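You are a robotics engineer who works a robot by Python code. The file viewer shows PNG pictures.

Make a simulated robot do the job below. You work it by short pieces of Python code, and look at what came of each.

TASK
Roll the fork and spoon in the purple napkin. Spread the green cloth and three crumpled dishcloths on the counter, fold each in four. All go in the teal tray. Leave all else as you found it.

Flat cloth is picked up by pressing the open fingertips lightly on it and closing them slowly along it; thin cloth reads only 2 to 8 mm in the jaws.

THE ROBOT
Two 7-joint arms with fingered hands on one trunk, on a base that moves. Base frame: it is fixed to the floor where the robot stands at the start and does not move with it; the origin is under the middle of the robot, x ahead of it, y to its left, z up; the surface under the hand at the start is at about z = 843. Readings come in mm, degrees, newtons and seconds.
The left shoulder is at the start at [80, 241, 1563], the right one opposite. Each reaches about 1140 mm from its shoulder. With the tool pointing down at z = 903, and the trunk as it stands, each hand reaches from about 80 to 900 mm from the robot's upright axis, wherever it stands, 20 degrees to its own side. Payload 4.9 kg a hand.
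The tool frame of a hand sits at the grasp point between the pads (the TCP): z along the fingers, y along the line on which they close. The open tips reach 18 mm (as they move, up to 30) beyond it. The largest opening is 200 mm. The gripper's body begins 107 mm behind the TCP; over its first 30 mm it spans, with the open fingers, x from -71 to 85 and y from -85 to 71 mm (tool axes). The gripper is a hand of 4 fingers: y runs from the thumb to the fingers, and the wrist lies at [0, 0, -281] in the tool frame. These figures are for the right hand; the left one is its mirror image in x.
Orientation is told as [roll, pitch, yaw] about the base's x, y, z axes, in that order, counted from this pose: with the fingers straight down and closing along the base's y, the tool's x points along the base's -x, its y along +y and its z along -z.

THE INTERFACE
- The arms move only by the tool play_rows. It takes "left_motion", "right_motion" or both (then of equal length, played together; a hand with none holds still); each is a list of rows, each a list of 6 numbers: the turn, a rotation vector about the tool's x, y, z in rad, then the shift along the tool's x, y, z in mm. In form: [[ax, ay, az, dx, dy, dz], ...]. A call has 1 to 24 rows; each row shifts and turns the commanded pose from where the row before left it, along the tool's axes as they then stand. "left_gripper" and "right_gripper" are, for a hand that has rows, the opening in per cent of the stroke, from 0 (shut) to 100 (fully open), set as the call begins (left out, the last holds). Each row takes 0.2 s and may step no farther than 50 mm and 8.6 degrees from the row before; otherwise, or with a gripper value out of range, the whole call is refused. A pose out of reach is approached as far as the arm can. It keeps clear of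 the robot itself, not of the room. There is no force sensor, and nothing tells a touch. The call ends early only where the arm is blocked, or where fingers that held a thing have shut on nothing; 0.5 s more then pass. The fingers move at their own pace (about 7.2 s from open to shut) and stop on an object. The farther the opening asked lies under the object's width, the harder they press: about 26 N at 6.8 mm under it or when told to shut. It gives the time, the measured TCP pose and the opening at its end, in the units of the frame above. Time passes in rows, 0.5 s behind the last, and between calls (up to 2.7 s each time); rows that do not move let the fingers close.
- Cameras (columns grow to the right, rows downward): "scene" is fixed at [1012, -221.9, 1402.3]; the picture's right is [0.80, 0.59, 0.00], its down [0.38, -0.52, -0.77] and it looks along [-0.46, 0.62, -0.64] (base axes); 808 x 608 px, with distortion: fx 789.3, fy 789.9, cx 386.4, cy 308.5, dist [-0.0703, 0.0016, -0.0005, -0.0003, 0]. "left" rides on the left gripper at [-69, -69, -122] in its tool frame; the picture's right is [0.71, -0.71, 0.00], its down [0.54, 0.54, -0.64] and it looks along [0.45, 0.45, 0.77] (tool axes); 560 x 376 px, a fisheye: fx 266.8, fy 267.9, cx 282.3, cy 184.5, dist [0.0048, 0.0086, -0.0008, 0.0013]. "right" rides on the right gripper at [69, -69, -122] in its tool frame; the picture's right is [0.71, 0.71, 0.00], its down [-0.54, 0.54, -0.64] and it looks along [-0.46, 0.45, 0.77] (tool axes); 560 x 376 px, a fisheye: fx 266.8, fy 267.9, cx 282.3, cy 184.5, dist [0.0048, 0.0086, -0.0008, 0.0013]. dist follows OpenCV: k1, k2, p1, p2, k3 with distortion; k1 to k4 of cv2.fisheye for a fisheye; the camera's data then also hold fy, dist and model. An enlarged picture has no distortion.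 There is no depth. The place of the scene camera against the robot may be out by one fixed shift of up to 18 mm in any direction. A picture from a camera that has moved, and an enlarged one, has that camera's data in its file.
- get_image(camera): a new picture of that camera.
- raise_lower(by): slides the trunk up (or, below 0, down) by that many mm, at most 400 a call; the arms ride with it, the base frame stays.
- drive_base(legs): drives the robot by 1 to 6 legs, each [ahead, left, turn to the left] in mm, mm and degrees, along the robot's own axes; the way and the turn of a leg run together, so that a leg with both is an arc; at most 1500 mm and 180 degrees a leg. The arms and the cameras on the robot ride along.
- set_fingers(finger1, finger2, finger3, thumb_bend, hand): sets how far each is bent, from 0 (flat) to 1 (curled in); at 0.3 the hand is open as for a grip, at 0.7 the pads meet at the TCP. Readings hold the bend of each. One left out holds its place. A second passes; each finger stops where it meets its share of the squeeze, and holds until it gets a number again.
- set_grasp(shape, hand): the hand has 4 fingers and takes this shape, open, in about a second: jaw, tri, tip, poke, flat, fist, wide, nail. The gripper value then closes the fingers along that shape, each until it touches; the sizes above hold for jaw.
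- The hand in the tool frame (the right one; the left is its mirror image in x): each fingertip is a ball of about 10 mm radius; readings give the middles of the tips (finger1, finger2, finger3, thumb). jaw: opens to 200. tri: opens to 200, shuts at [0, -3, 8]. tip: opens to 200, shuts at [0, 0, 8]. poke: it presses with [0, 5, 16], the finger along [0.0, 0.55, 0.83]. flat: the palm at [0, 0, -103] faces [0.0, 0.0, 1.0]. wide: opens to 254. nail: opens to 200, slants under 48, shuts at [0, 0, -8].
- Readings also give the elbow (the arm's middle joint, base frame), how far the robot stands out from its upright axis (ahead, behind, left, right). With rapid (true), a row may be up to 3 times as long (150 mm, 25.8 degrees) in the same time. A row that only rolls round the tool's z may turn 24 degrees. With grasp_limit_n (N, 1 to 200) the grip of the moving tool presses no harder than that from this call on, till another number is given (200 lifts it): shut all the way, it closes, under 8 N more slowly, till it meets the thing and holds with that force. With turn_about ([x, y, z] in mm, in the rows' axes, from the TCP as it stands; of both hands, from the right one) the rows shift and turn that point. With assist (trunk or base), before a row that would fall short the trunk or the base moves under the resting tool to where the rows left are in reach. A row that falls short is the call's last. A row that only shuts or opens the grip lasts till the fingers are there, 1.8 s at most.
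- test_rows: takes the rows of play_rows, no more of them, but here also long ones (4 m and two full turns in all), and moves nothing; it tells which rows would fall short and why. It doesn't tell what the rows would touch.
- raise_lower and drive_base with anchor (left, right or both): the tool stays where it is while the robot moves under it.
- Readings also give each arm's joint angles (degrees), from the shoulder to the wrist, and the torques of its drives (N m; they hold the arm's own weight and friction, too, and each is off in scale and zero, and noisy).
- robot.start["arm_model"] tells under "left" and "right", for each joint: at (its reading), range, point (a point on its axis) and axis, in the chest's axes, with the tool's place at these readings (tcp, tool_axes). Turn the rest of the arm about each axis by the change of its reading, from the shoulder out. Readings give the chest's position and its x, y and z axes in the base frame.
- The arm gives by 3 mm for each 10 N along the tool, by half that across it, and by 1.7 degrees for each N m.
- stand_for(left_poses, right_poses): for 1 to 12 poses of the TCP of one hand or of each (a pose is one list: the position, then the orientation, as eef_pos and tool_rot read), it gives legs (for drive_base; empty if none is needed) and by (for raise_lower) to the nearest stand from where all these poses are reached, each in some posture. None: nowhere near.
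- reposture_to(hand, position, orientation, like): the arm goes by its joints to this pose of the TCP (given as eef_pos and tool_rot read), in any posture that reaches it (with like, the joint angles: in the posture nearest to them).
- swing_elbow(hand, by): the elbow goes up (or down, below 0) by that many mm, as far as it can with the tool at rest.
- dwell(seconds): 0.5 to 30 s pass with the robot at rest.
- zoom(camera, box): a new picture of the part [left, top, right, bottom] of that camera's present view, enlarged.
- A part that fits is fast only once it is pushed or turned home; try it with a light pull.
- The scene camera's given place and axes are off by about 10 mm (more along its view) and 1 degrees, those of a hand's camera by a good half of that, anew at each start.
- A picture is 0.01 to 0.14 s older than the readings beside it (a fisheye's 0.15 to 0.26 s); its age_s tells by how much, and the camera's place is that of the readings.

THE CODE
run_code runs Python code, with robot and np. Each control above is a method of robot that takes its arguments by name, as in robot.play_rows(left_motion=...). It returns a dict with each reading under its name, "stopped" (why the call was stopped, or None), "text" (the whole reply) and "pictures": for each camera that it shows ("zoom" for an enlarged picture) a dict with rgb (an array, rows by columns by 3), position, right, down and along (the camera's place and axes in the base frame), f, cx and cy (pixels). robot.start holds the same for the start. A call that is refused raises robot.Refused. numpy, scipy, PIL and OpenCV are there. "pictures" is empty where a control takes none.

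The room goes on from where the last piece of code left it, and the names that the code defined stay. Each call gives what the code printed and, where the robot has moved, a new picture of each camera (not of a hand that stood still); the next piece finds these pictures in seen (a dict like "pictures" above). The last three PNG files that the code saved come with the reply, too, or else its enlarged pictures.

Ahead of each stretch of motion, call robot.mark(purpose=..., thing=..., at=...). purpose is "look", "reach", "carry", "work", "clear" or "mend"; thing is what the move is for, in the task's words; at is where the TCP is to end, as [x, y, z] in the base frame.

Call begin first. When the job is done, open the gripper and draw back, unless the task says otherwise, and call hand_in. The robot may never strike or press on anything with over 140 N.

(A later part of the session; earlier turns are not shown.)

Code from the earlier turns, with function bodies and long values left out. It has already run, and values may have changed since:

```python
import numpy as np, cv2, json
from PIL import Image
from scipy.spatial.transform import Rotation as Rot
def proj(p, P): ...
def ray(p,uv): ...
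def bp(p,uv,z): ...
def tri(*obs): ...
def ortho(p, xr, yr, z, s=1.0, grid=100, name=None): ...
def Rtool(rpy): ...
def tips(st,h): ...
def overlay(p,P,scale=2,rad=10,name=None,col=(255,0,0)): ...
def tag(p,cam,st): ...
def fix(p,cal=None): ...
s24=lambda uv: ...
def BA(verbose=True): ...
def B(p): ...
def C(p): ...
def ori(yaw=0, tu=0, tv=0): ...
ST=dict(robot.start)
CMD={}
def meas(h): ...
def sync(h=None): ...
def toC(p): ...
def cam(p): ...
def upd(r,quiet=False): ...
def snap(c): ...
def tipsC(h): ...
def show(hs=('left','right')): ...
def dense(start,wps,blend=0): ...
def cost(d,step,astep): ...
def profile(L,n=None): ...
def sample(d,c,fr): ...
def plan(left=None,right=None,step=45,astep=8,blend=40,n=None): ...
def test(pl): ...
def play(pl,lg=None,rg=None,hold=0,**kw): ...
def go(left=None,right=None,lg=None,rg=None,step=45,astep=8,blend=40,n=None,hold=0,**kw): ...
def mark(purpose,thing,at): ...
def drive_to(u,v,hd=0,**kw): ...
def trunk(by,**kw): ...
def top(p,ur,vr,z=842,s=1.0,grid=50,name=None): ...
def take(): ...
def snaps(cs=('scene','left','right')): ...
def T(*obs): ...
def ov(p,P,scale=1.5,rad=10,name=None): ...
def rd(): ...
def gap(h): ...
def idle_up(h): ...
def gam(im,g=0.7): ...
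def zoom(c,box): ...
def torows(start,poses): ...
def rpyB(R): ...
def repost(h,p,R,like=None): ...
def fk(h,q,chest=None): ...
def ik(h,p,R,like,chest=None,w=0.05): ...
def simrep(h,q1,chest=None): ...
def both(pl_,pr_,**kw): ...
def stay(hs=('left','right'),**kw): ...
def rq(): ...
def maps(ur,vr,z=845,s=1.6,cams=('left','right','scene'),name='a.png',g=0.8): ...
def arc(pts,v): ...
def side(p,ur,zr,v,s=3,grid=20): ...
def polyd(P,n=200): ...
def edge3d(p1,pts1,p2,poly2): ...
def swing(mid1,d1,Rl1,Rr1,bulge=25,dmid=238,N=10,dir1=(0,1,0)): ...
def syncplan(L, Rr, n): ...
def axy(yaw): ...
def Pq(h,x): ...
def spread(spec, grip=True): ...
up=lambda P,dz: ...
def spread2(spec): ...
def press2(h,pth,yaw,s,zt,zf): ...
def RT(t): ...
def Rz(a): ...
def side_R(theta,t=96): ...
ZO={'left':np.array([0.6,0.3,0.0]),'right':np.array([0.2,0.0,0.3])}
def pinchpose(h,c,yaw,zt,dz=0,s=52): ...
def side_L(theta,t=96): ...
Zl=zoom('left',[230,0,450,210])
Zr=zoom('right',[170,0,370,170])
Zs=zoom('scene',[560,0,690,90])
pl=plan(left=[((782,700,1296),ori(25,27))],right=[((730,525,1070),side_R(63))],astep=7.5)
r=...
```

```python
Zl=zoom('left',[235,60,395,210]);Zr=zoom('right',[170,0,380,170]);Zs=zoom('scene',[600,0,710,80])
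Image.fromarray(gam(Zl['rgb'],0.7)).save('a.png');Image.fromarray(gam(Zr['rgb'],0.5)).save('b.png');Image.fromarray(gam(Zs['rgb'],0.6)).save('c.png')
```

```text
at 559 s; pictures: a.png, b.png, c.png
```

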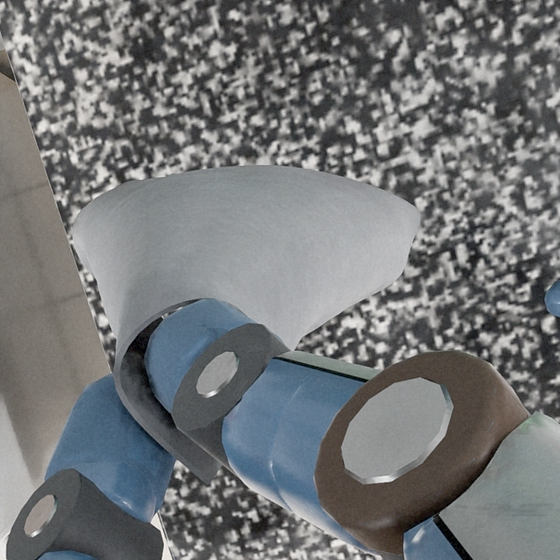

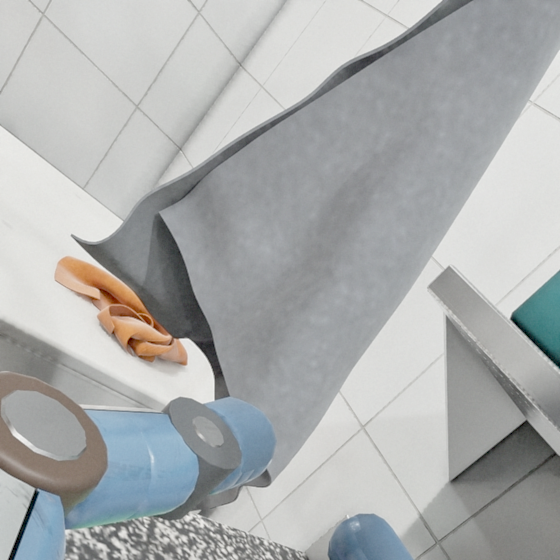

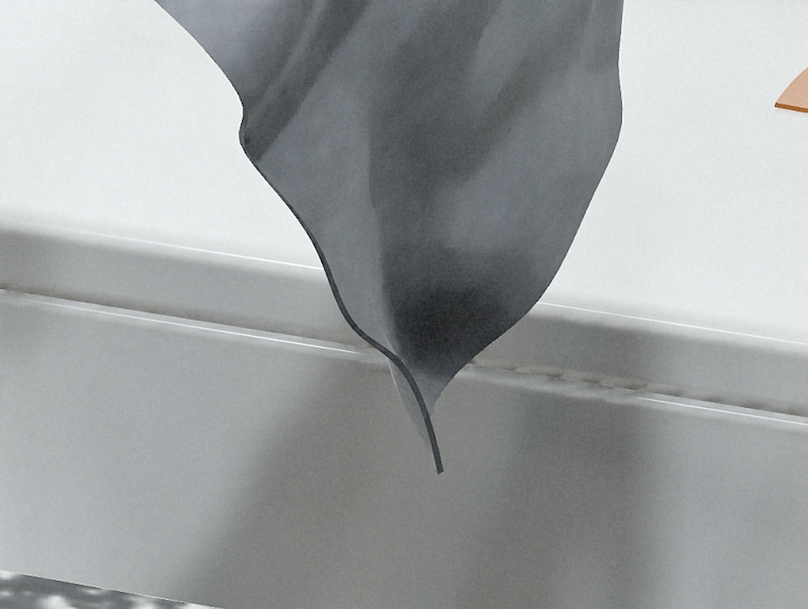

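```python
pp=tipsC('left')[[1,3]].mean(0);print(pp)
for z in range(1030,1075,6):
    X=bp(cam(Zr),(160,212),z);Y=bp(cam(Zr),(72,236),z);print(z,np.round(X),round(np.linalg.norm(X-pp)),np.round(proj(cam(Zl),X[None])[0]),'|',np.round(Y),round(np.linalg.norm(Y-pp)),np.round(proj(cam(Zl),Y[None])[0]))
E=edge3d(Zr,[(175,245),(190,280),(205,320),(222,370)],Zl,[(295,350),(310,332),(350,305),(400,275),(410,245),(421,215),(400,195)])
```

```text
[ 786.1855544   698.72503739 1285.90757345]
1030 [ 837.  924. 1030.] 345 [-194.  338.] | [ 724.  740. 1030.] 267 [199. 443.]
1036 [ 823.  894. 1036.] 319 [-139.  348.] | [ 717.  721. 1036.] 260 [238. 449.]
1042 [ 808.  863. 1042.] 295 [-82. 359.] | [ 710.  702. 1042.] 255 [279. 455.]
1048 [ 794.  832. 1048.] 273 [-23. 370.] | [ 703.  683. 1048.] 252 [321. 462.]
1054 [ 780.  802. 1054.] 254 [ 39. 381.] | [ 696.  664. 1054.] 251 [366. 468.]
1060 [ 766.  771. 1060.] 238 [105. 394.] | [ 689.  646. 1060.] 252 [412. 476.]
1066 [ 751.  740. 1066.] 227 [173. 407.] | [ 682.  626. 1066.] 254 [461. 483.]
1072 [ 737.  710. 1072.] 220 [246. 420.] | [ 675.  608. 1072.] 258 [512. 491.]
(175, 245) [ 751.   685.5 1067.7] [10.7 10.7]
(190, 280) [ 756.7  682.4 1061.8] [3.6 3.6]
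(205, 320) [ 764.7  672.4 1054.7] [0.1 0.1]
(222, 370) [ 771.6  647.4 1047.7] [0.1 0.1]
at 559 s; pictures: none, as the robot has not moved
```

```python
Zr_prev=Zr
pl=plan(right=[((690,590,1062),side_R(76))],step=25);r=test(pl)
if 'short' not in r['text']:
    r=play(pl);show()
    Zr=zoom('right',[200,10,400,200]);Image.fromarray(gam(Zr['rgb'],0.5)).save('b.png')
```

```text
every row is in reach
right fingertips at the last pose, as now bent (base frame): [[545.0, 696.0, 1206.0], [571.0, 732.0, 1063.0], [546.0, 727.0, 916.0], [521.0, 733.0, 1063.0]]
left tcp [ 780.4  700.3 1295.9] err [-1.6  0.3 -0.1] 0.2 w 0.0 tip q [31.3, 10.5, -45.2, 134.0, 0.5, -115.1, 130.5] elbow [ 376.  806. 1253.]
right tcp [ 689.2  589.8 1062.6] err [-0.8 -0.2  0.6] 0.4 w 30.0 tip q [87.5, 19.1, -122.3, 72.1, 136.0, -57.7, -37.8] elbow [ 305.  168. 1258.]
t 560.5 base [186. 534.] -0.5 chest z 1687.3
at 560 s; pictures: scene, right, b.png
```

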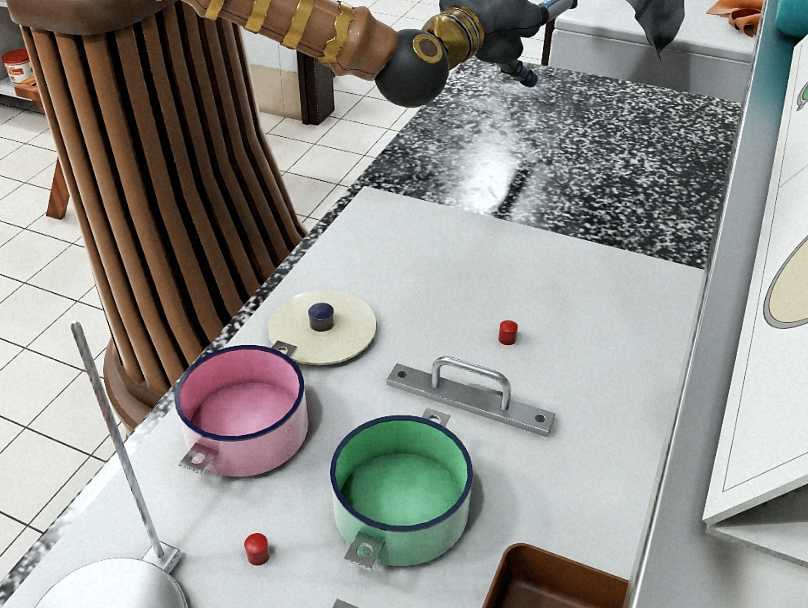

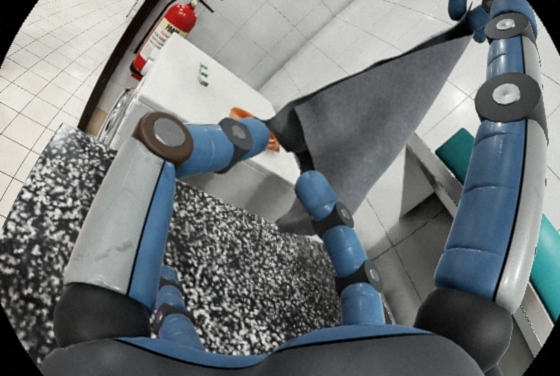

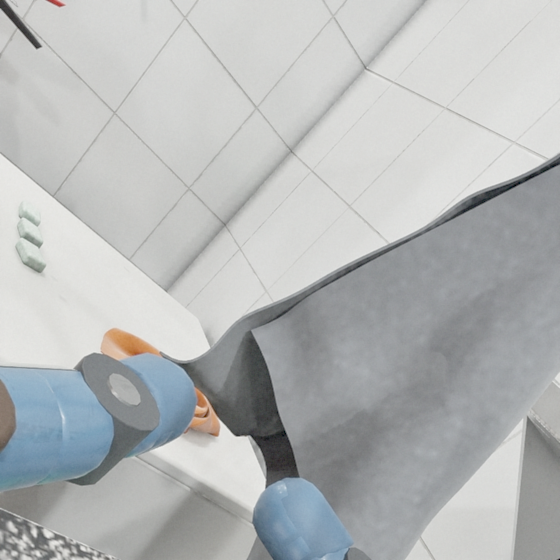

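```python
print('A',T((Zr_prev,(160,212)),(Zr,(252,331))))
print('B',T((Zr_prev,(72,236)),(Zr,(160,353))))
print('B up');E=edge3d(Zr_prev,[(72,236),(95,243),(120,228),(140,200),(165,185),(230,145),(300,103),(345,65)],Zr,[(150,350),(160,353),(185,362),(205,355),(225,330),(250,312),(320,280),(400,240),(440,215),(480,190),(560,155)])
print('B low');E=edge3d(Zr_prev,[(90,255),(120,285),(150,312),(172,336),(190,340),(210,365)],Zr,[(165,358),(190,378),(210,400),(222,422),(236,436),(250,436),(262,470)])
print('A low');E=edge3d(Zr_prev,[(175,245),(190,280),(205,320),(222,370)],Zr,[(252,331),(268,375),(280,420),(295,460),(300,480)])
```

```text
A (array([ 732.1,  698.8, 1073.7]), array([0.4, 0.4]))
B (array([ 710.1,  701.6, 1041.6]), array([0.6, 0.6]))
B up
(72, 236) [ 705.3  688.7 1046.2] [0.2 0.2]
(95, 243) [ 712.6  685.8 1050.4] [0.2 0.2]
(120, 228) [ 720.3  693.3 1059.7] [0.3 0.3]
(140, 200) [ 719.4  691.2 1074.2] [0.2 0.2]
(165, 185) [ 725.2  694.4 1084.9] [0.3 0.3]
(230, 145) [ 734.6  690.4 1113.3] [0.3 0.3]
(300, 103) [ 746.8  691.2 1143.6] [0.2 0.2]
(345, 65) [ 749.6  687.5 1163.7] [0. 0.]
B low
(90, 255) [ 662.4  562.4 1085.1] [0. 0.]
(120, 285) [ 710.   643.  1055.9] [0.1 0.1]
(150, 312) [ 708.9  614.  1063.9] [0.1 0.1]
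(172, 336) [ 741.7  647.5 1048.7] [0.2 0.2]
(190, 340) [ 815.   746.  1016.3] [0.3 0.3]
(210, 365) [ 446.9  218.4 1208.6] [0.3 0.3]
A low
(175, 245) [ 747.7  701.9 1066.6] [0.2 0.2]
(190, 280) [ 760.1  695.  1059.7] [0.2 0.2]
(205, 320) [ 767.2  675.7 1053.8] [0.2 0.2]
(222, 370) [ 787.9  668.5 1041.5] [1.6 1.6]
at 560 s; pictures: none, as the robot has not moved
```

```python
Zr2=zoom('right',[240,90,320,170]);Image.fromarray(gam(Zr2['rgb'],0.5)).save('a.png')
Bc=np.array([707.5,695,1044]);upv=np.array([725.2,694.4,1084.9])-Bc;upv/=np.linalg.norm(upv)
for P_,pts in((Zr,[(190,378),(210,400),(222,422),(236,436)]),(Zr_prev,[(90,255),(120,285),(150,312),(172,336)])):
    c=cam(P_)
    for uv in pts:
        X0=bp(c,uv,1040.);d=X0-c['position'];t=((Bc-c['position'])@upv)/(d@upv);print(uv,np.round(c['position']+t*d))
Zl=zoom('left',[235,60,395,210]);Zs=zoom('scene',[600,0,710,80])
print(proj(cam(Zl),np.array([[707.5,695,1044],[730,740,1033],[750,720,1025],[760,760,1020]])))
```

```text
(190, 378) [ 762.  755. 1021.]
(210, 400) [825. 818. 995.]
(222, 422) [854. 829. 982.]
(236, 436) [946. 918. 944.]
(90, 255) [ 723.  709. 1038.]
(120, 285) [ 756.  738. 1024.]
(150, 312) [ 807.  788. 1002.]
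(172, 336) [854. 827. 982.]
[[295.9868773  457.64725586]
 [196.3699855  434.17316764]
 [224.03455478 382.64075917]
 [145.08694478 384.6641379 ]]
at 560 s; pictures: a.png
```

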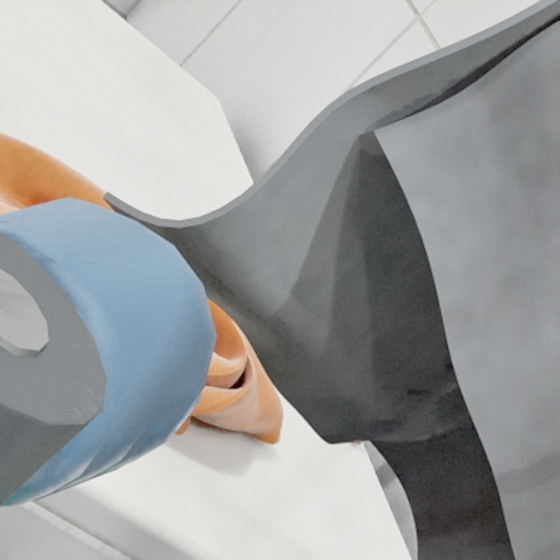

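```python
print(T((Zr_prev,(72,236)),(Zr2,(106,194))))
R=side_R(58,95);tip=np.array([728.5,707,1051]);tcp=tip-8*R[:,2]
pl=plan(right=[(tcp-55*R[:,2]*[1,1,0],R),(tcp,R)],step=22,blend=25);r=test(pl)
if 'short' not in r['text']:
    r=play(pl);show();print(tipsC('right')[[1,3]])
    Zr=zoom('right',[200,70,370,240]);Image.fromarray(gam(Zr['rgb'],0.5)).save('a.png')
```

```text
(array([ 711.4,  704.9, 1040.8]), array([0.4, 0.4]))
every row is in reach
right fingertips at the last pose, as now bent (base frame): [[545.0, 815.0, 1195.0], [580.0, 839.0, 1051.0], [554.0, 840.0, 904.0], [533.0, 856.0, 1051.0]]
left tcp [ 780.2  700.8 1296. ] err [-1.8  0.8  0. ] 0.1 w 0.0 tip q [31.3, 10.4, -45.2, 133.9, 0.5, -115.0, 130.4] elbow [ 375.  805. 1254.]
right tcp [ 722.8  699.9 1050.9] err [-1.4 -0.3  0.6] 0.5 w 30.0 tip q [88.0, 10.5, -131.4, 71.1, 155.6, -35.5, -60.5] elbow [ 298.  238. 1243.]
t 562.8 base [186. 534.] -0.5 chest z 1687.9
[[ 748.16430464  693.62939015 1051.759198  ]
 [ 705.52732274  720.32009652 1052.03116926]]
at 563 s; pictures: scene, right, a.png
```

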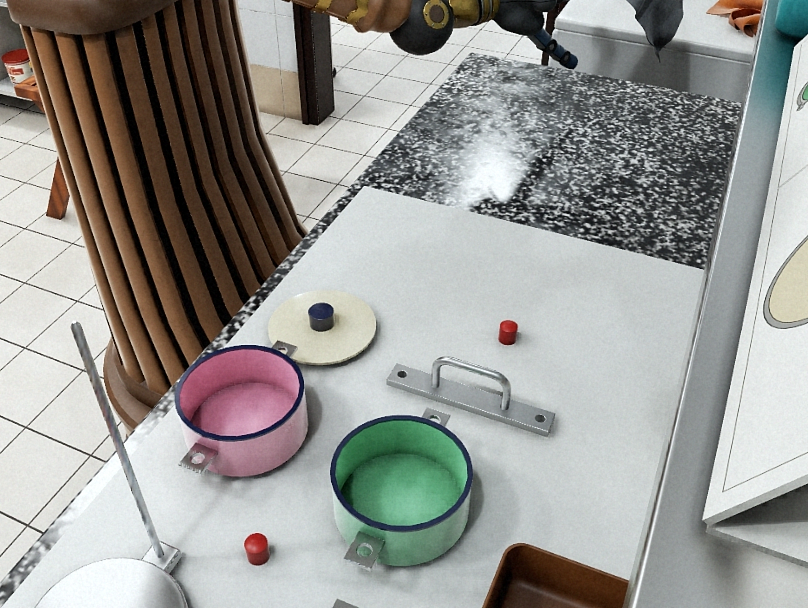

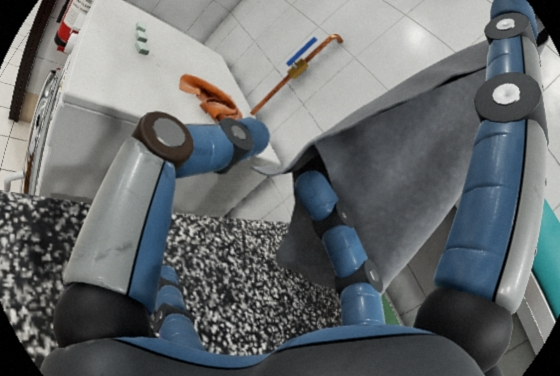

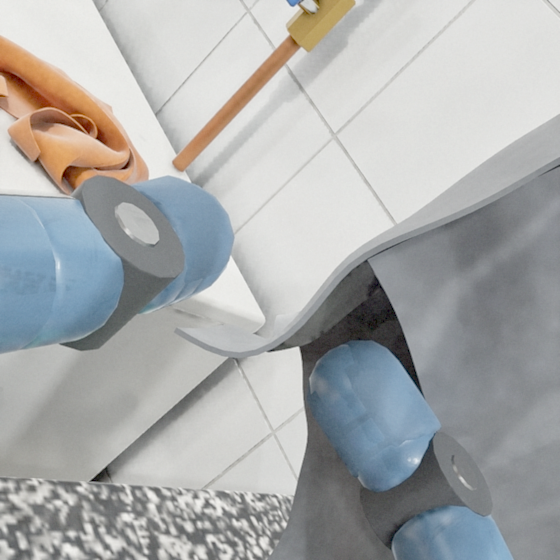

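```python
Bc,res=T((Zr_prev,(72,236)),(Zr2,(106,194)),(Zr,(176,330)));print(Bc,res)
E=edge3d(Zr,[(210,349),(240,357),(270,345),(300,320),(335,280),(365,252)],Zr2,[(106,194),(125,212),(165,224),(205,220),(245,195),(290,145),(335,100),(400,68),(480,30)])
print(((E-tipsC('right')[[1,3]].mean(0))@meas('right')[1]).round(1))
```

```text
[ 714.8  712.8 1038. ] [0.9 1.  0.6]
(210, 349) [ 719.5  707.6 1039.6] [0.1 0.1]
(240, 357) [ 721.6  702.9 1043.5] [0.1 0.1]
(270, 345) [ 725.5  702.8 1048.6] [0.2 0.2]
(300, 320) [ 727.   703.5 1056.3] [0.1 0.1]
(335, 280) [ 728.2  705.9 1066.2] [0.1 0.1]
(365, 252) [ 730.1  707.4 1073.7] [0.1 0.1]
[[-12.   -6.6  -4.3]
 [ -7.8  -2.3  -6.9]
 [ -2.9   1.   -4.5]
 [  4.6   1.9  -2.5]
 [ 14.3   1.7   1. ]
 [ 21.6   2.5   3.9]]
at 563 s; pictures: none, as the robot has not moved
```

```python
p_,R=CMD['right']
r=go(right=[(p_+R@np.array([0,2,11.]),R)],n=2)
r=stay(['right'],rg=0,grasp_limit_n=10);print(gap('right'),ST['right_fingertips'])
Zr=zoom('right',[200,70,370,240]);Image.fromarray(gam(Zr['rgb'],0.5)).save('a.png')
print(np.linalg.norm(tipsC('right')[[1,3]].mean(0)-tipsC('left')[[1,3]].mean(0)))
```

```text
16.6 [[134.5, 0.0, -3.0], [-0.2, 7.9, 12.1], [-133.3, -0.5, -3.3], [0.2, -8.6, 10.0]]
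239.79491053869748
at 566 s; pictures: scene, right, a.png
```

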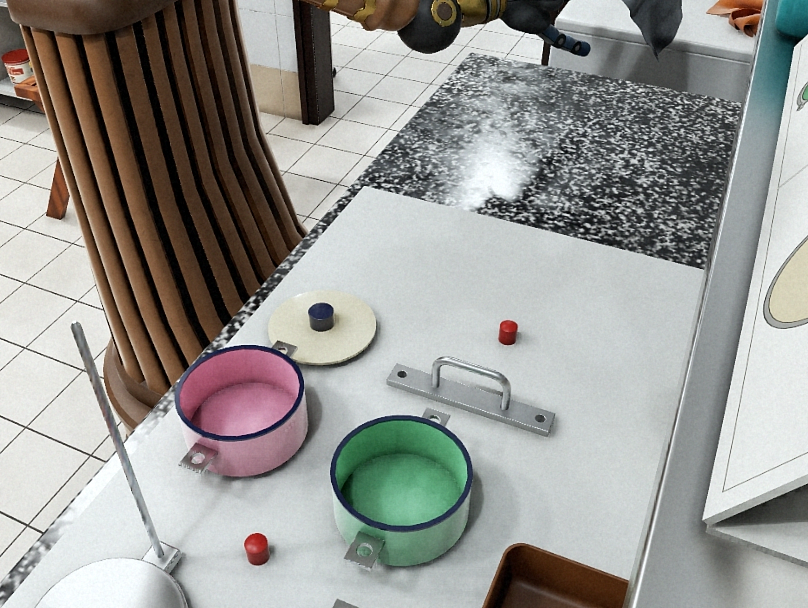

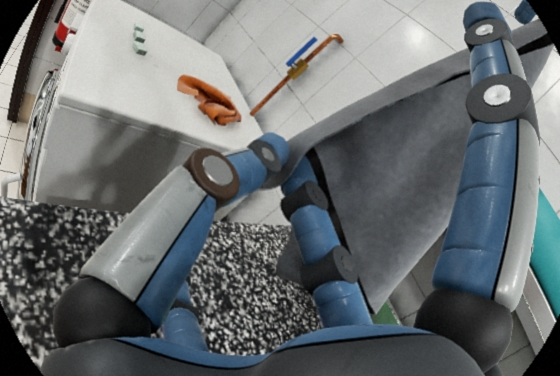

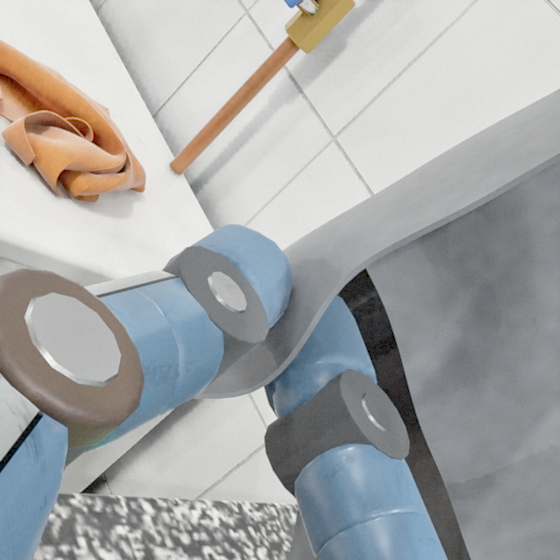

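```python
L,Rr=swing((852,600,1128),233,ori(45,18,-6),ori(-95,18,3),bulge=25,dmid=228,N=20)
pl=syncplan(L,Rr,19);r=test(pl)
tl=np.array(ST['left_fingertips']);tr=np.array([[116,0,6],[0,10,10],[-116,0,6],[0,-10,10]])
print([round(np.linalg.norm((a+tl@Ra.T)[:,None]-(b+tr@Rb.T)[None],axis=-1).min()) for (a,Ra),(b,Rb) in zip(pl['left'],pl['right'])])
mx=max(np.degrees(np.linalg.norm(x[:3])) for h in pl for x in np.array(torows(CMD[h],pl[h])));print(mx)
if 'short' not in r['text'] and mx<8.5:
    mark('work','grey dishcloth, spread',pl['left'][-1][0])
    r=play(pl,hold=2);show();print(gap('left'),gap('right'))
```

```text
right hand would fall short: row 12, 13, 14, 15, 16, 17, 18 (row 12: joint 3, 5 at its end (1 is at the shoulder); short by 8.0 mm and 3.0 degrees; another posture of the arm reaches the last pose; with assist the robot looks for a place from which the rows are in reach)
left fingertips at the last pose, as now bent (base frame): [[733.0, 981.0, 1147.0], [670.0, 888.0, 1122.0], [615.0, 786.0, 1112.0], [685.0, 878.0, 1128.0]]
right fingertips at the last pose, as now bent (base frame): [[707.0, 779.0, 1144.0], [736.0, 658.0, 1127.0], [744.0, 534.0, 1125.0], [719.0, 656.0, 1123.0]]
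[96, 93, 90, 86, 83, 79, 77, 75, 74, 75, 76, 78, 81, 84, 87, 90, 93, 96, 98]
6.124658394416037
at 566 s; pictures: scene
```

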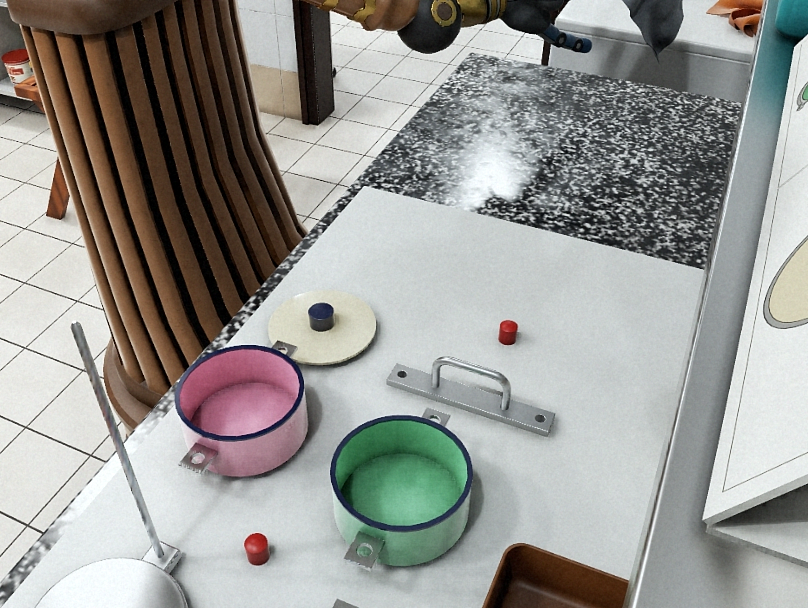

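```python
for dz_,tuu in[(20,0),(30,0),(20,-10),(35,-10)]:
    L,Rr=swing((852,600,1128),233,ori(45,18,-6),ori(-90,18,3),bulge=25,dmid=228,N=20)
    R2=[]
    for i,(p_,R) in enumerate(Rr):
        s=(i+1)/20;w=np.sin(np.pi*s**0.8);Q=Rz(dz_*w)@Rot.from_rotvec(np.radians([0,-tuu*w,0])).as_matrix()@R;R2.append((p_+8*R[:,2]-8*Q[:,2],Q))
    pl=syncplan(L,R2,20);r=test(pl)
    mx=max(np.degrees(np.linalg.norm(x[:3])) for h in pl for x in np.array(torows(CMD[h],pl[h])));print(dz_,tuu,mx)
    if 'short' not in r['text'] and mx<8.5: break
print([round(np.linalg.norm((a+tl@Ra.T)[:,None]-(b+tr@Rb.T)[None],axis=-1).min()) for (a,Ra),(b,Rb) in zip(pl['left'],pl['right'])])
```

```text
every row is in reach
left fingertips at the last pose, as now bent (base frame): [[733.0, 981.0, 1147.0], [670.0, 887.0, 1122.0], [616.0, 786.0, 1112.0], [685.0, 877.0, 1127.0]]
right fingertips at the last pose, as now bent (base frame): [[696.0, 777.0, 1141.0], [736.0, 659.0, 1128.0], [754.0, 536.0, 1128.0], [719.0, 655.0, 1123.0]]
20 0 5.921634929237519
[96, 93, 89, 85, 79, 74, 68, 63, 58, 55, 53, 53, 54, 57, 62, 67, 73, 79, 84, 88]
at 566 s; pictures: scene
```

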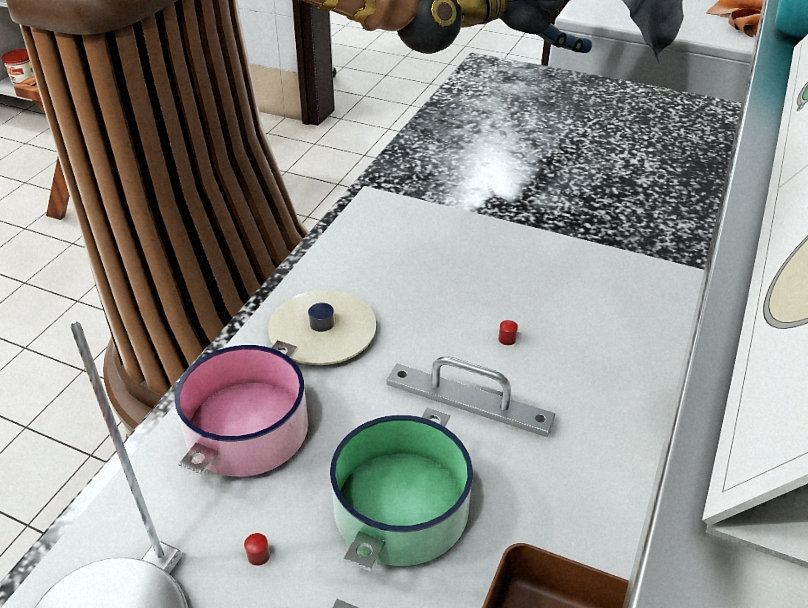

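```python
mark('work','grey dishcloth, spread',pl['left'][-1][0])
r=play(pl,hold=2);show();print(gap('left'),gap('right'))
```

```text
left tcp [ 848.2  717.3 1134.8] err [-1.4  0.  -0.8] 0.2 w 0.0 tip q [39.7, 11.5, -48.3, 109.0, 11.5, -97.2, 147.9] elbow [ 375.  823. 1255.]
right tcp [ 849.4  483.2 1136.3] err [-0.1  0.1  0.7] 0.4 w 0.0 tip q [40.1, 43.5, -90.7, 104.3, 29.9, -87.7, 59.0] elbow [ 527.  125. 1363.]
t 571.8 base [186. 534.] -0.5 chest z 1687.9
20.1 16.6
at 572 s; pictures: scene, right, left
```

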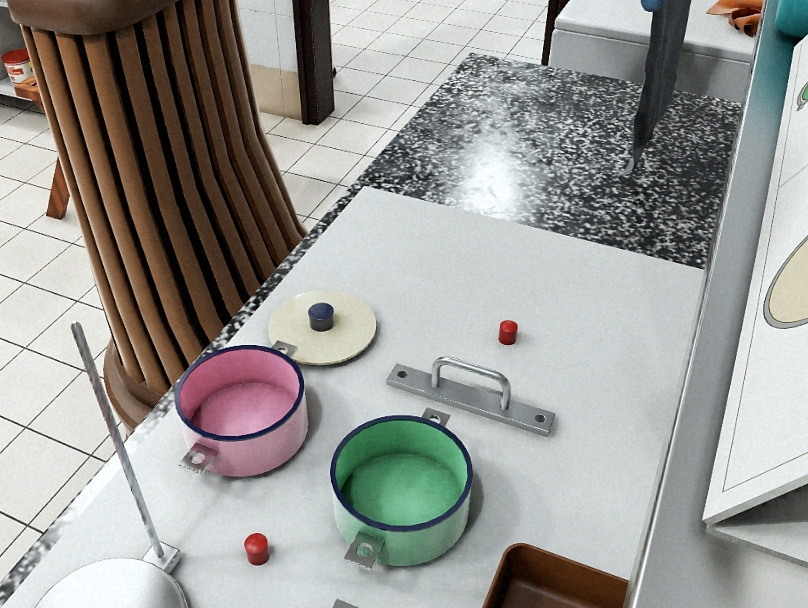

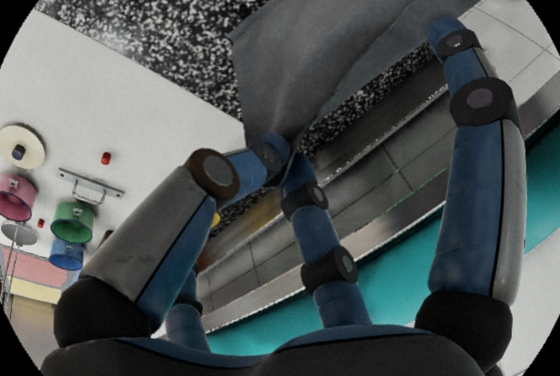

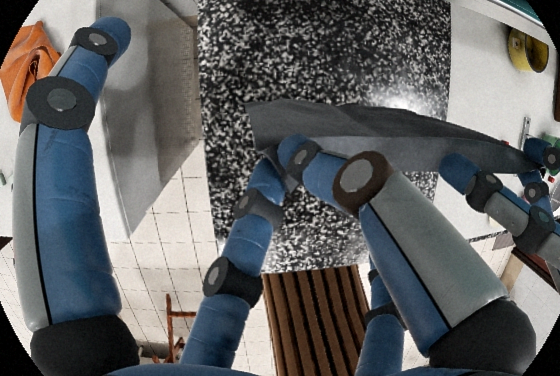

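```python
Zs=zoom('scene',[580,60,740,200]);Zr=zoom('right',[200,0,400,170]);Zl=zoom('left',[220,60,400,220])
Image.fromarray(gam(Zs['rgb'],0.45)).save('a.png');Image.fromarray(gam(np.hstack([Zl['rgb'],Zr['rgb']]),0.5)).save('b.png')
```

```text
at 573 s; pictures: a.png, b.png
```

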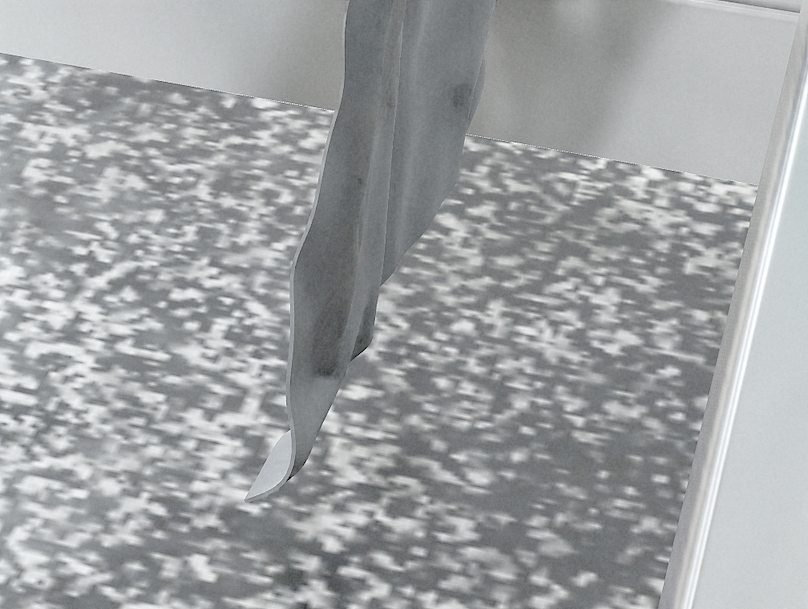

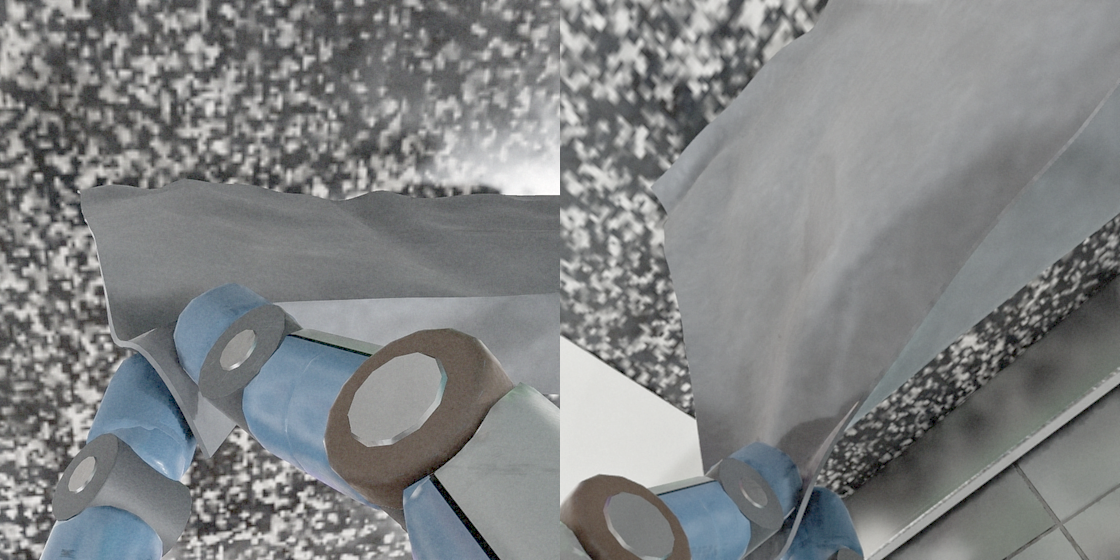

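```python
Lp=[(700,1140,20),(540,1130,25),(508,1072,24),(600,1012,16),(700,947,6),(785,893,-3),(822,873,-5)]
L=[((u,717,z),ori(45,t,0)) for u,z,t in Lp];Rr=[((u,482,z),ori(-90,t,0)) for u,z,t in Lp]
pl=plan(left=L,right=Rr,step=27,blend=35);print(len(pl['left']));r=test(pl)
if 'short' not in r['text']:
    mark('work','grey dishcloth, spread',L[-1][0])
    r=play(pl);show();print(gap('left'),gap('right'))
    P=maps((520,900),(400,800),z=843,s=1.25)
```

```text
29
every row is in reach
left fingertips at the last pose, as now bent (base frame): [[707.0, 974.0, 860.0], [638.0, 881.0, 861.0], [583.0, 780.0, 873.0], [654.0, 871.0, 860.0]]
right fingertips at the last pose, as now bent (base frame): [[672.0, 761.0, 867.0], [705.0, 650.0, 861.0], [724.0, 536.0, 868.0], [689.0, 646.0, 863.0]]
left tcp [820.2 716.6 872.1] err [-1.8 -0.4 -0.9] 0.1 w 0.0 tip q [6.5, 18.9, -18.5, 60.3, 6.9, -83.2, 144.9] elbow [ 449.  781. 1278.]
right tcp [822.7 481.8 872.4] err [ 0.7 -0.2 -0.6] 0.6 w 0.0 tip q [15.8, 41.6, -86.4, 52.5, 50.2, -68.6, 43.1] elbow [ 563.  249. 1355.]
t 582.7 base [186. 534.] -0.5 chest z 1687.9
20.1 16.6
at 583 s; pictures: scene, right, left, a.png
```

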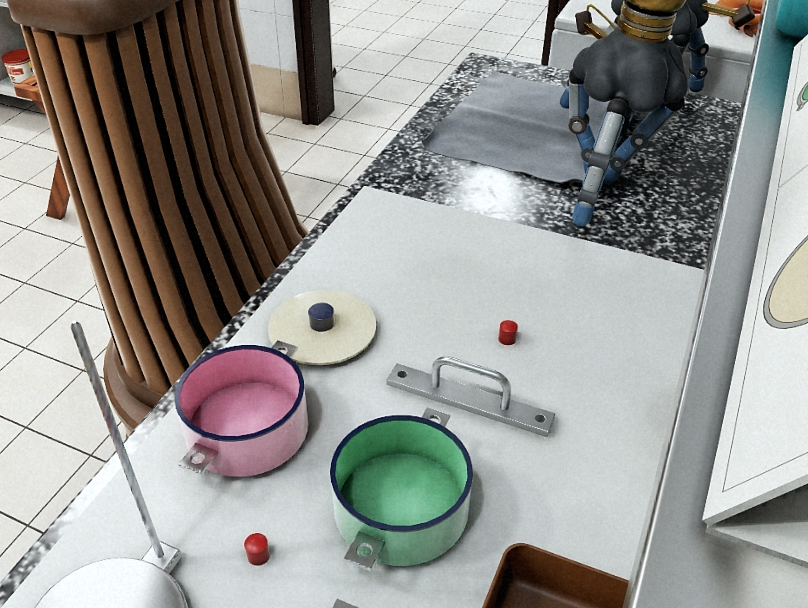

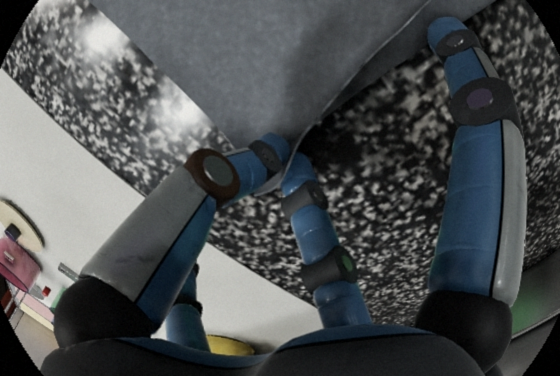

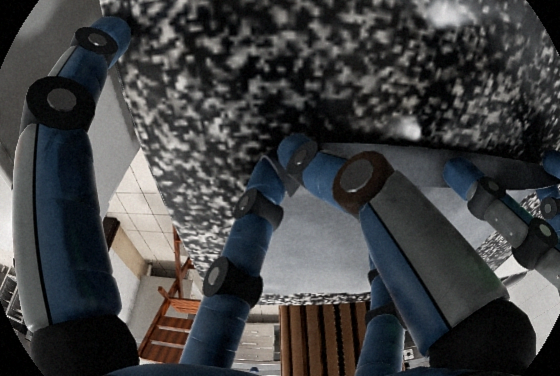

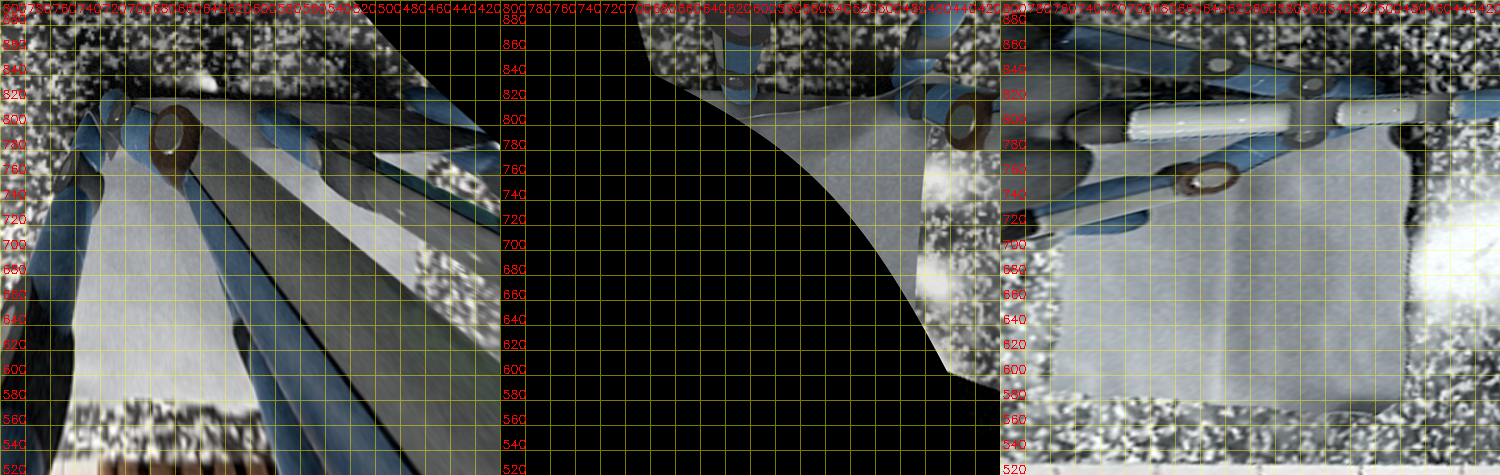

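```python
r=go(left=[((832,719,874),None)],right=[((832,480,874),None)],lg=16,rg=16,n=3)
pl=plan(left=[((836,722,905),ori(42,-3)),((790,760,960),ori(-10,2)),((700,745,950),ori(-82,3))],right=[((836,478,905),ori(-88,-3)),((790,440,960),ori(-80,2)),((700,465,950),ori(-78,3))],step=25,blend=25);r=test(pl)
if 'short' not in r['text']:
    r=play(pl);show()
    P=maps((520,900),(400,800),z=843,s=1.25)
    Zs=zoom('scene',[410,50,670,210]);Image.fromarray(gam(Zs['rgb'],0.7)).save('b.png')
```

```text
every row is in reach
left fingertips at the last pose, as now bent (base frame): [[570.0, 741.0, 963.0], [545.0, 887.0, 943.0], [468.0, 1015.0, 961.0], [496.0, 869.0, 939.0]]
right fingertips at the last pose, as now bent (base frame): [[522.0, 736.0, 961.0], [608.0, 616.0, 943.0], [644.0, 472.0, 965.0], [560.0, 594.0, 941.0]]
left tcp [697.7 744.  949.6] err [-2.3 -1.  -0.4] 0.3 w 32.0 tip q [18.9, -5.8, -20.6, 100.2, -2.1, -91.5, 9.3] elbow [ 264.  758. 1239.]
right tcp [700.7 463.6 949.8] err [ 0.7 -1.4 -0.2] 0.4 w 31.2 tip q [48.0, 38.3, -111.1, 95.2, 33.0, -79.7, 49.9] elbow [ 471.  120. 1327.]
t 587.9 base [186. 534.] -0.5 chest z 1687.4
at 588 s; pictures: scene, right, left, a.png, b.png
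```

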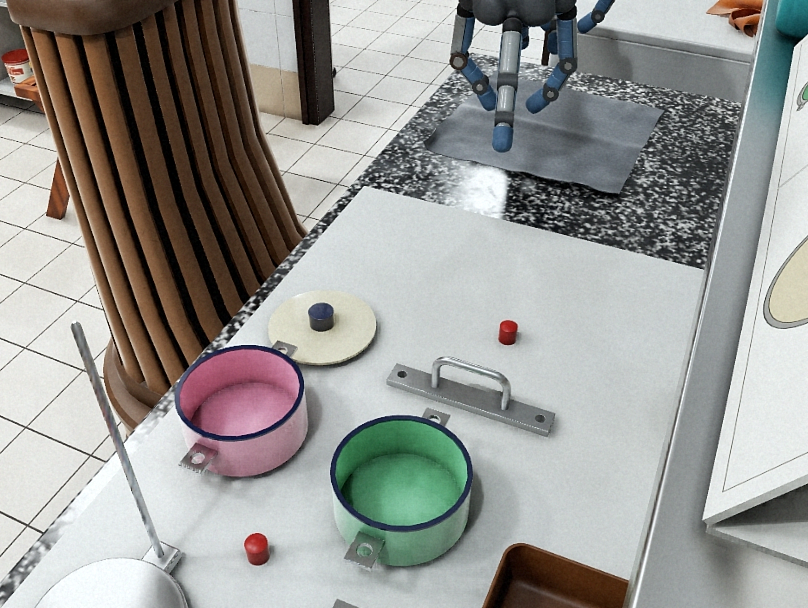

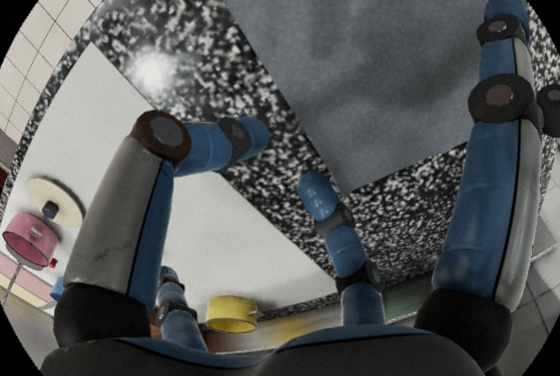

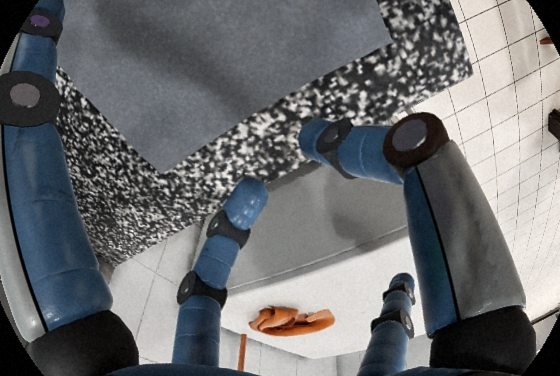

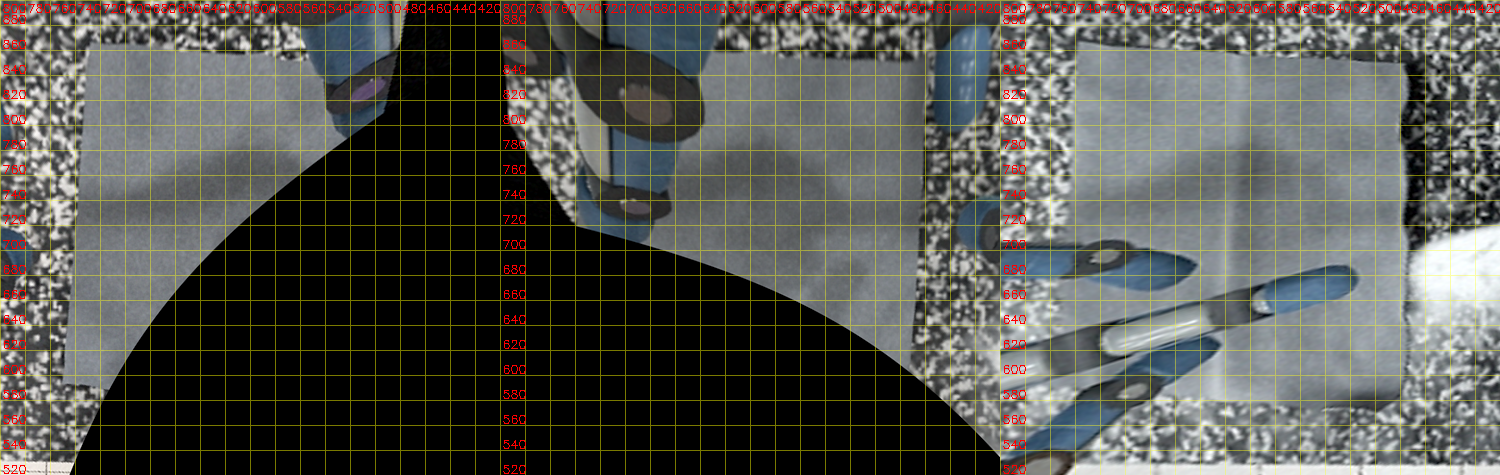

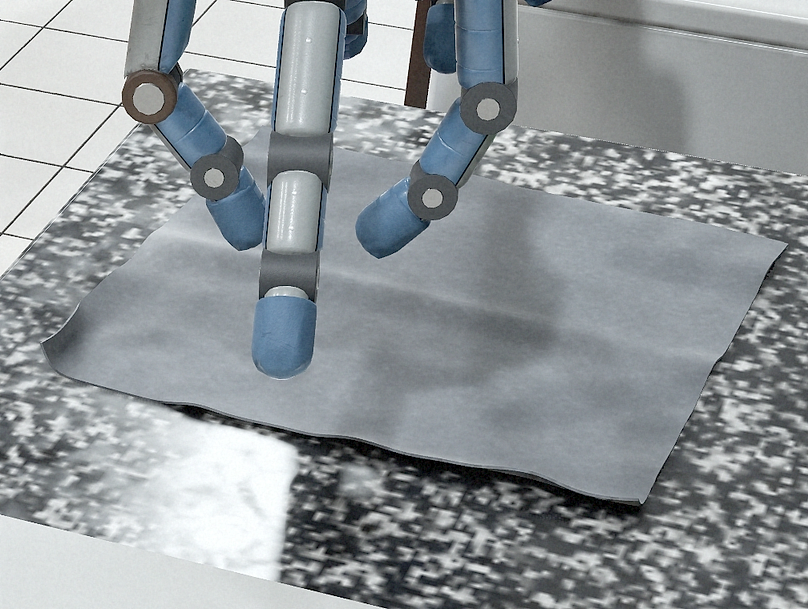

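```python
ZO['left']=np.array([2.0,0.7,0.4]);ZO['right']=np.array([-0.5,0.8,0.3])
Sl=pinchpose('left',(728,718),-82,849.3);Sr=pinchpose('right',(715.5,489),-82,849.3)
mark('work','grey dishcloth, first fold',Sl[0])
r=go(left=[up(Sl,35),Sl],right=[up(Sr,35),Sr],step=22,blend=25);print(tipsC('left')[[1,3]],tipsC('right')[[1,3]])
r=stay(lg=0,rg=0,grasp_limit_n=12);print(gap('left'),gap('right'))
if min(gap('left'),gap('right'))>17:
    r=go(left=[((722,718,960),ori(-81,3)),((690,718,1003),ori(-80,6))],right=[((713,488,960),ori(-81,3)),((686,487,1003),ori(-80,6))],step=22);print(gap('left'),gap('right'))
    Zs=zoom('scene',[440,0,660,170]);Image.fromarray(gam(Zs['rgb'],0.6)).save('b.png')
```

```text
[[752.14924688 722.18647977 851.57142746]
 [702.62577984 715.31373958 851.12236757]] [[741.70517604 492.03393029 852.05730657]
 [691.00297819 484.33993827 850.70467206]]
12.3 19.1
at 592 s; pictures: scene, right, left
```

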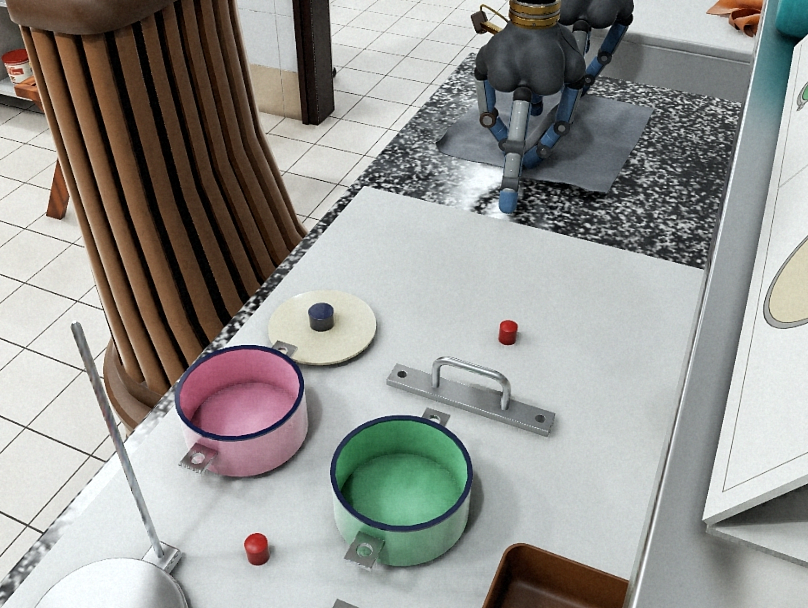

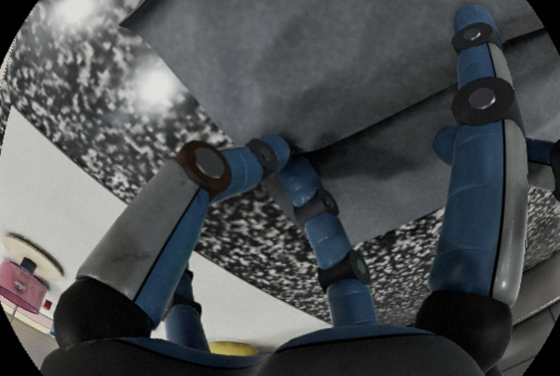

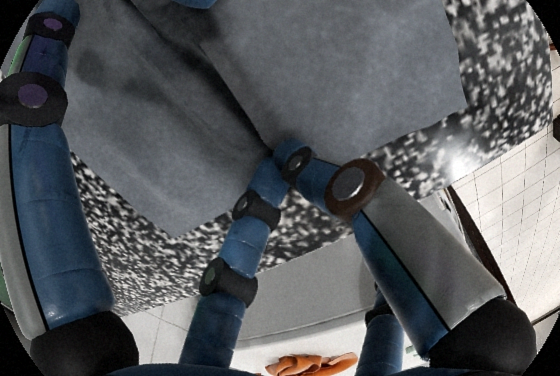

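```python
print(ST['left_fingertips'],ST['left_bend']);show()
Zl=zoom('left',[190,70,360,240]);Image.fromarray(gam(Zl['rgb'],0.5)).save('a.png')
P=maps((560,900),(420,800),z=843,s=1.3,name='b.png')
```

```text
[[-133.9, 0.2, -4.6], [1.3, 5.5, 11.3], [131.3, -0.4, -1.6], [0.4, -6.8, 11.1]] [0.13, 0.69, 0.15, 0.7]
left tcp [729.  718.6 862.5] err [-0.9 -0.   4.8] 0.2 w 0.0 tip q [15.7, 2.4, -23.5, 79.7, 0.9, -81.3, 15.8] elbow [ 325.  773. 1243.]
right tcp [715.8 488.5 861. ] err [ 1.  -1.3  3.4] 0.6 w 0.0 tip q [36.5, 33.0, -103.3, 76.1, 32.5, -70.2, 48.9] elbow [ 478.  184. 1308.]
t 592.0 base [186. 534.] -0.5 chest z 1688.2
at 592 s; pictures: a.png, b.png
```

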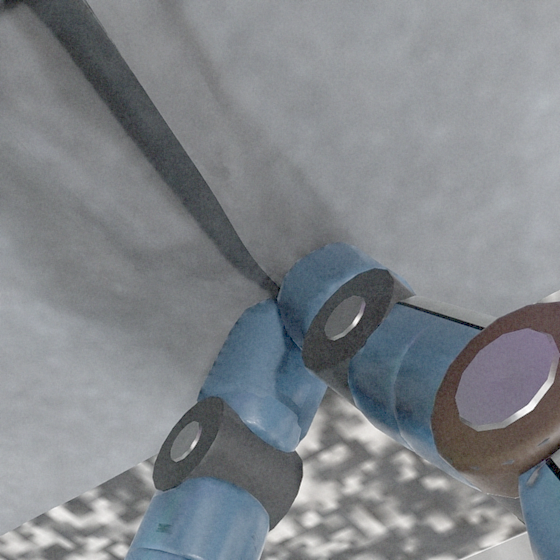

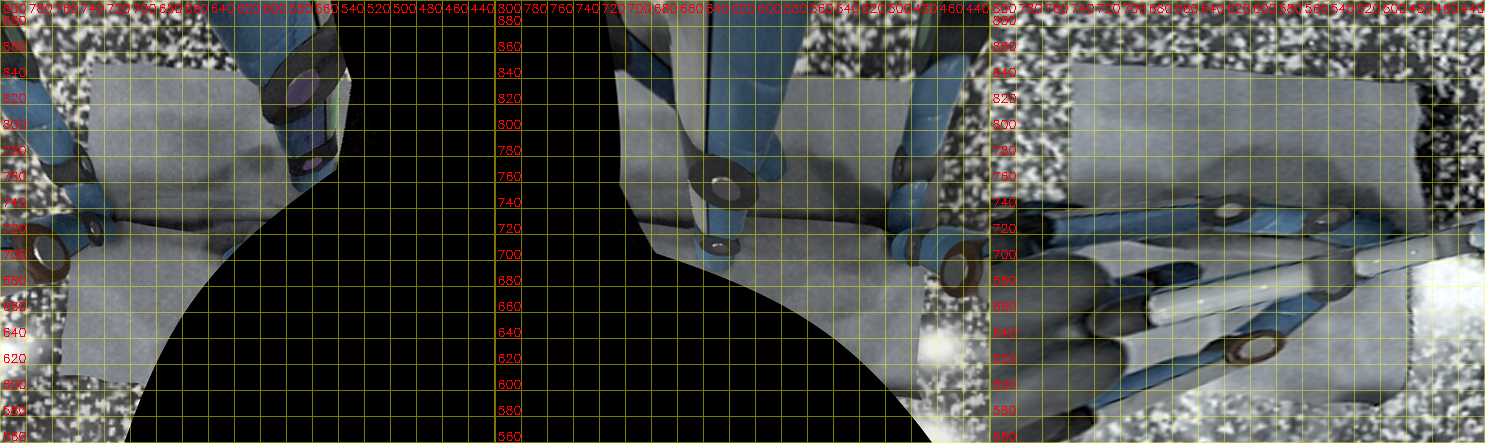

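```python
r=go(left=[up(CMD['left'],32)],right=[up(CMD['right'],32)],n=3);print(gap('left'),gap('right'))
Zl=zoom('left',[190,70,360,240]);Image.fromarray(gam(Zl['rgb'],0.5)).save('a.png')
```

```text
14.6 19.1
at 593 s; pictures: scene, right, left, a.png
```

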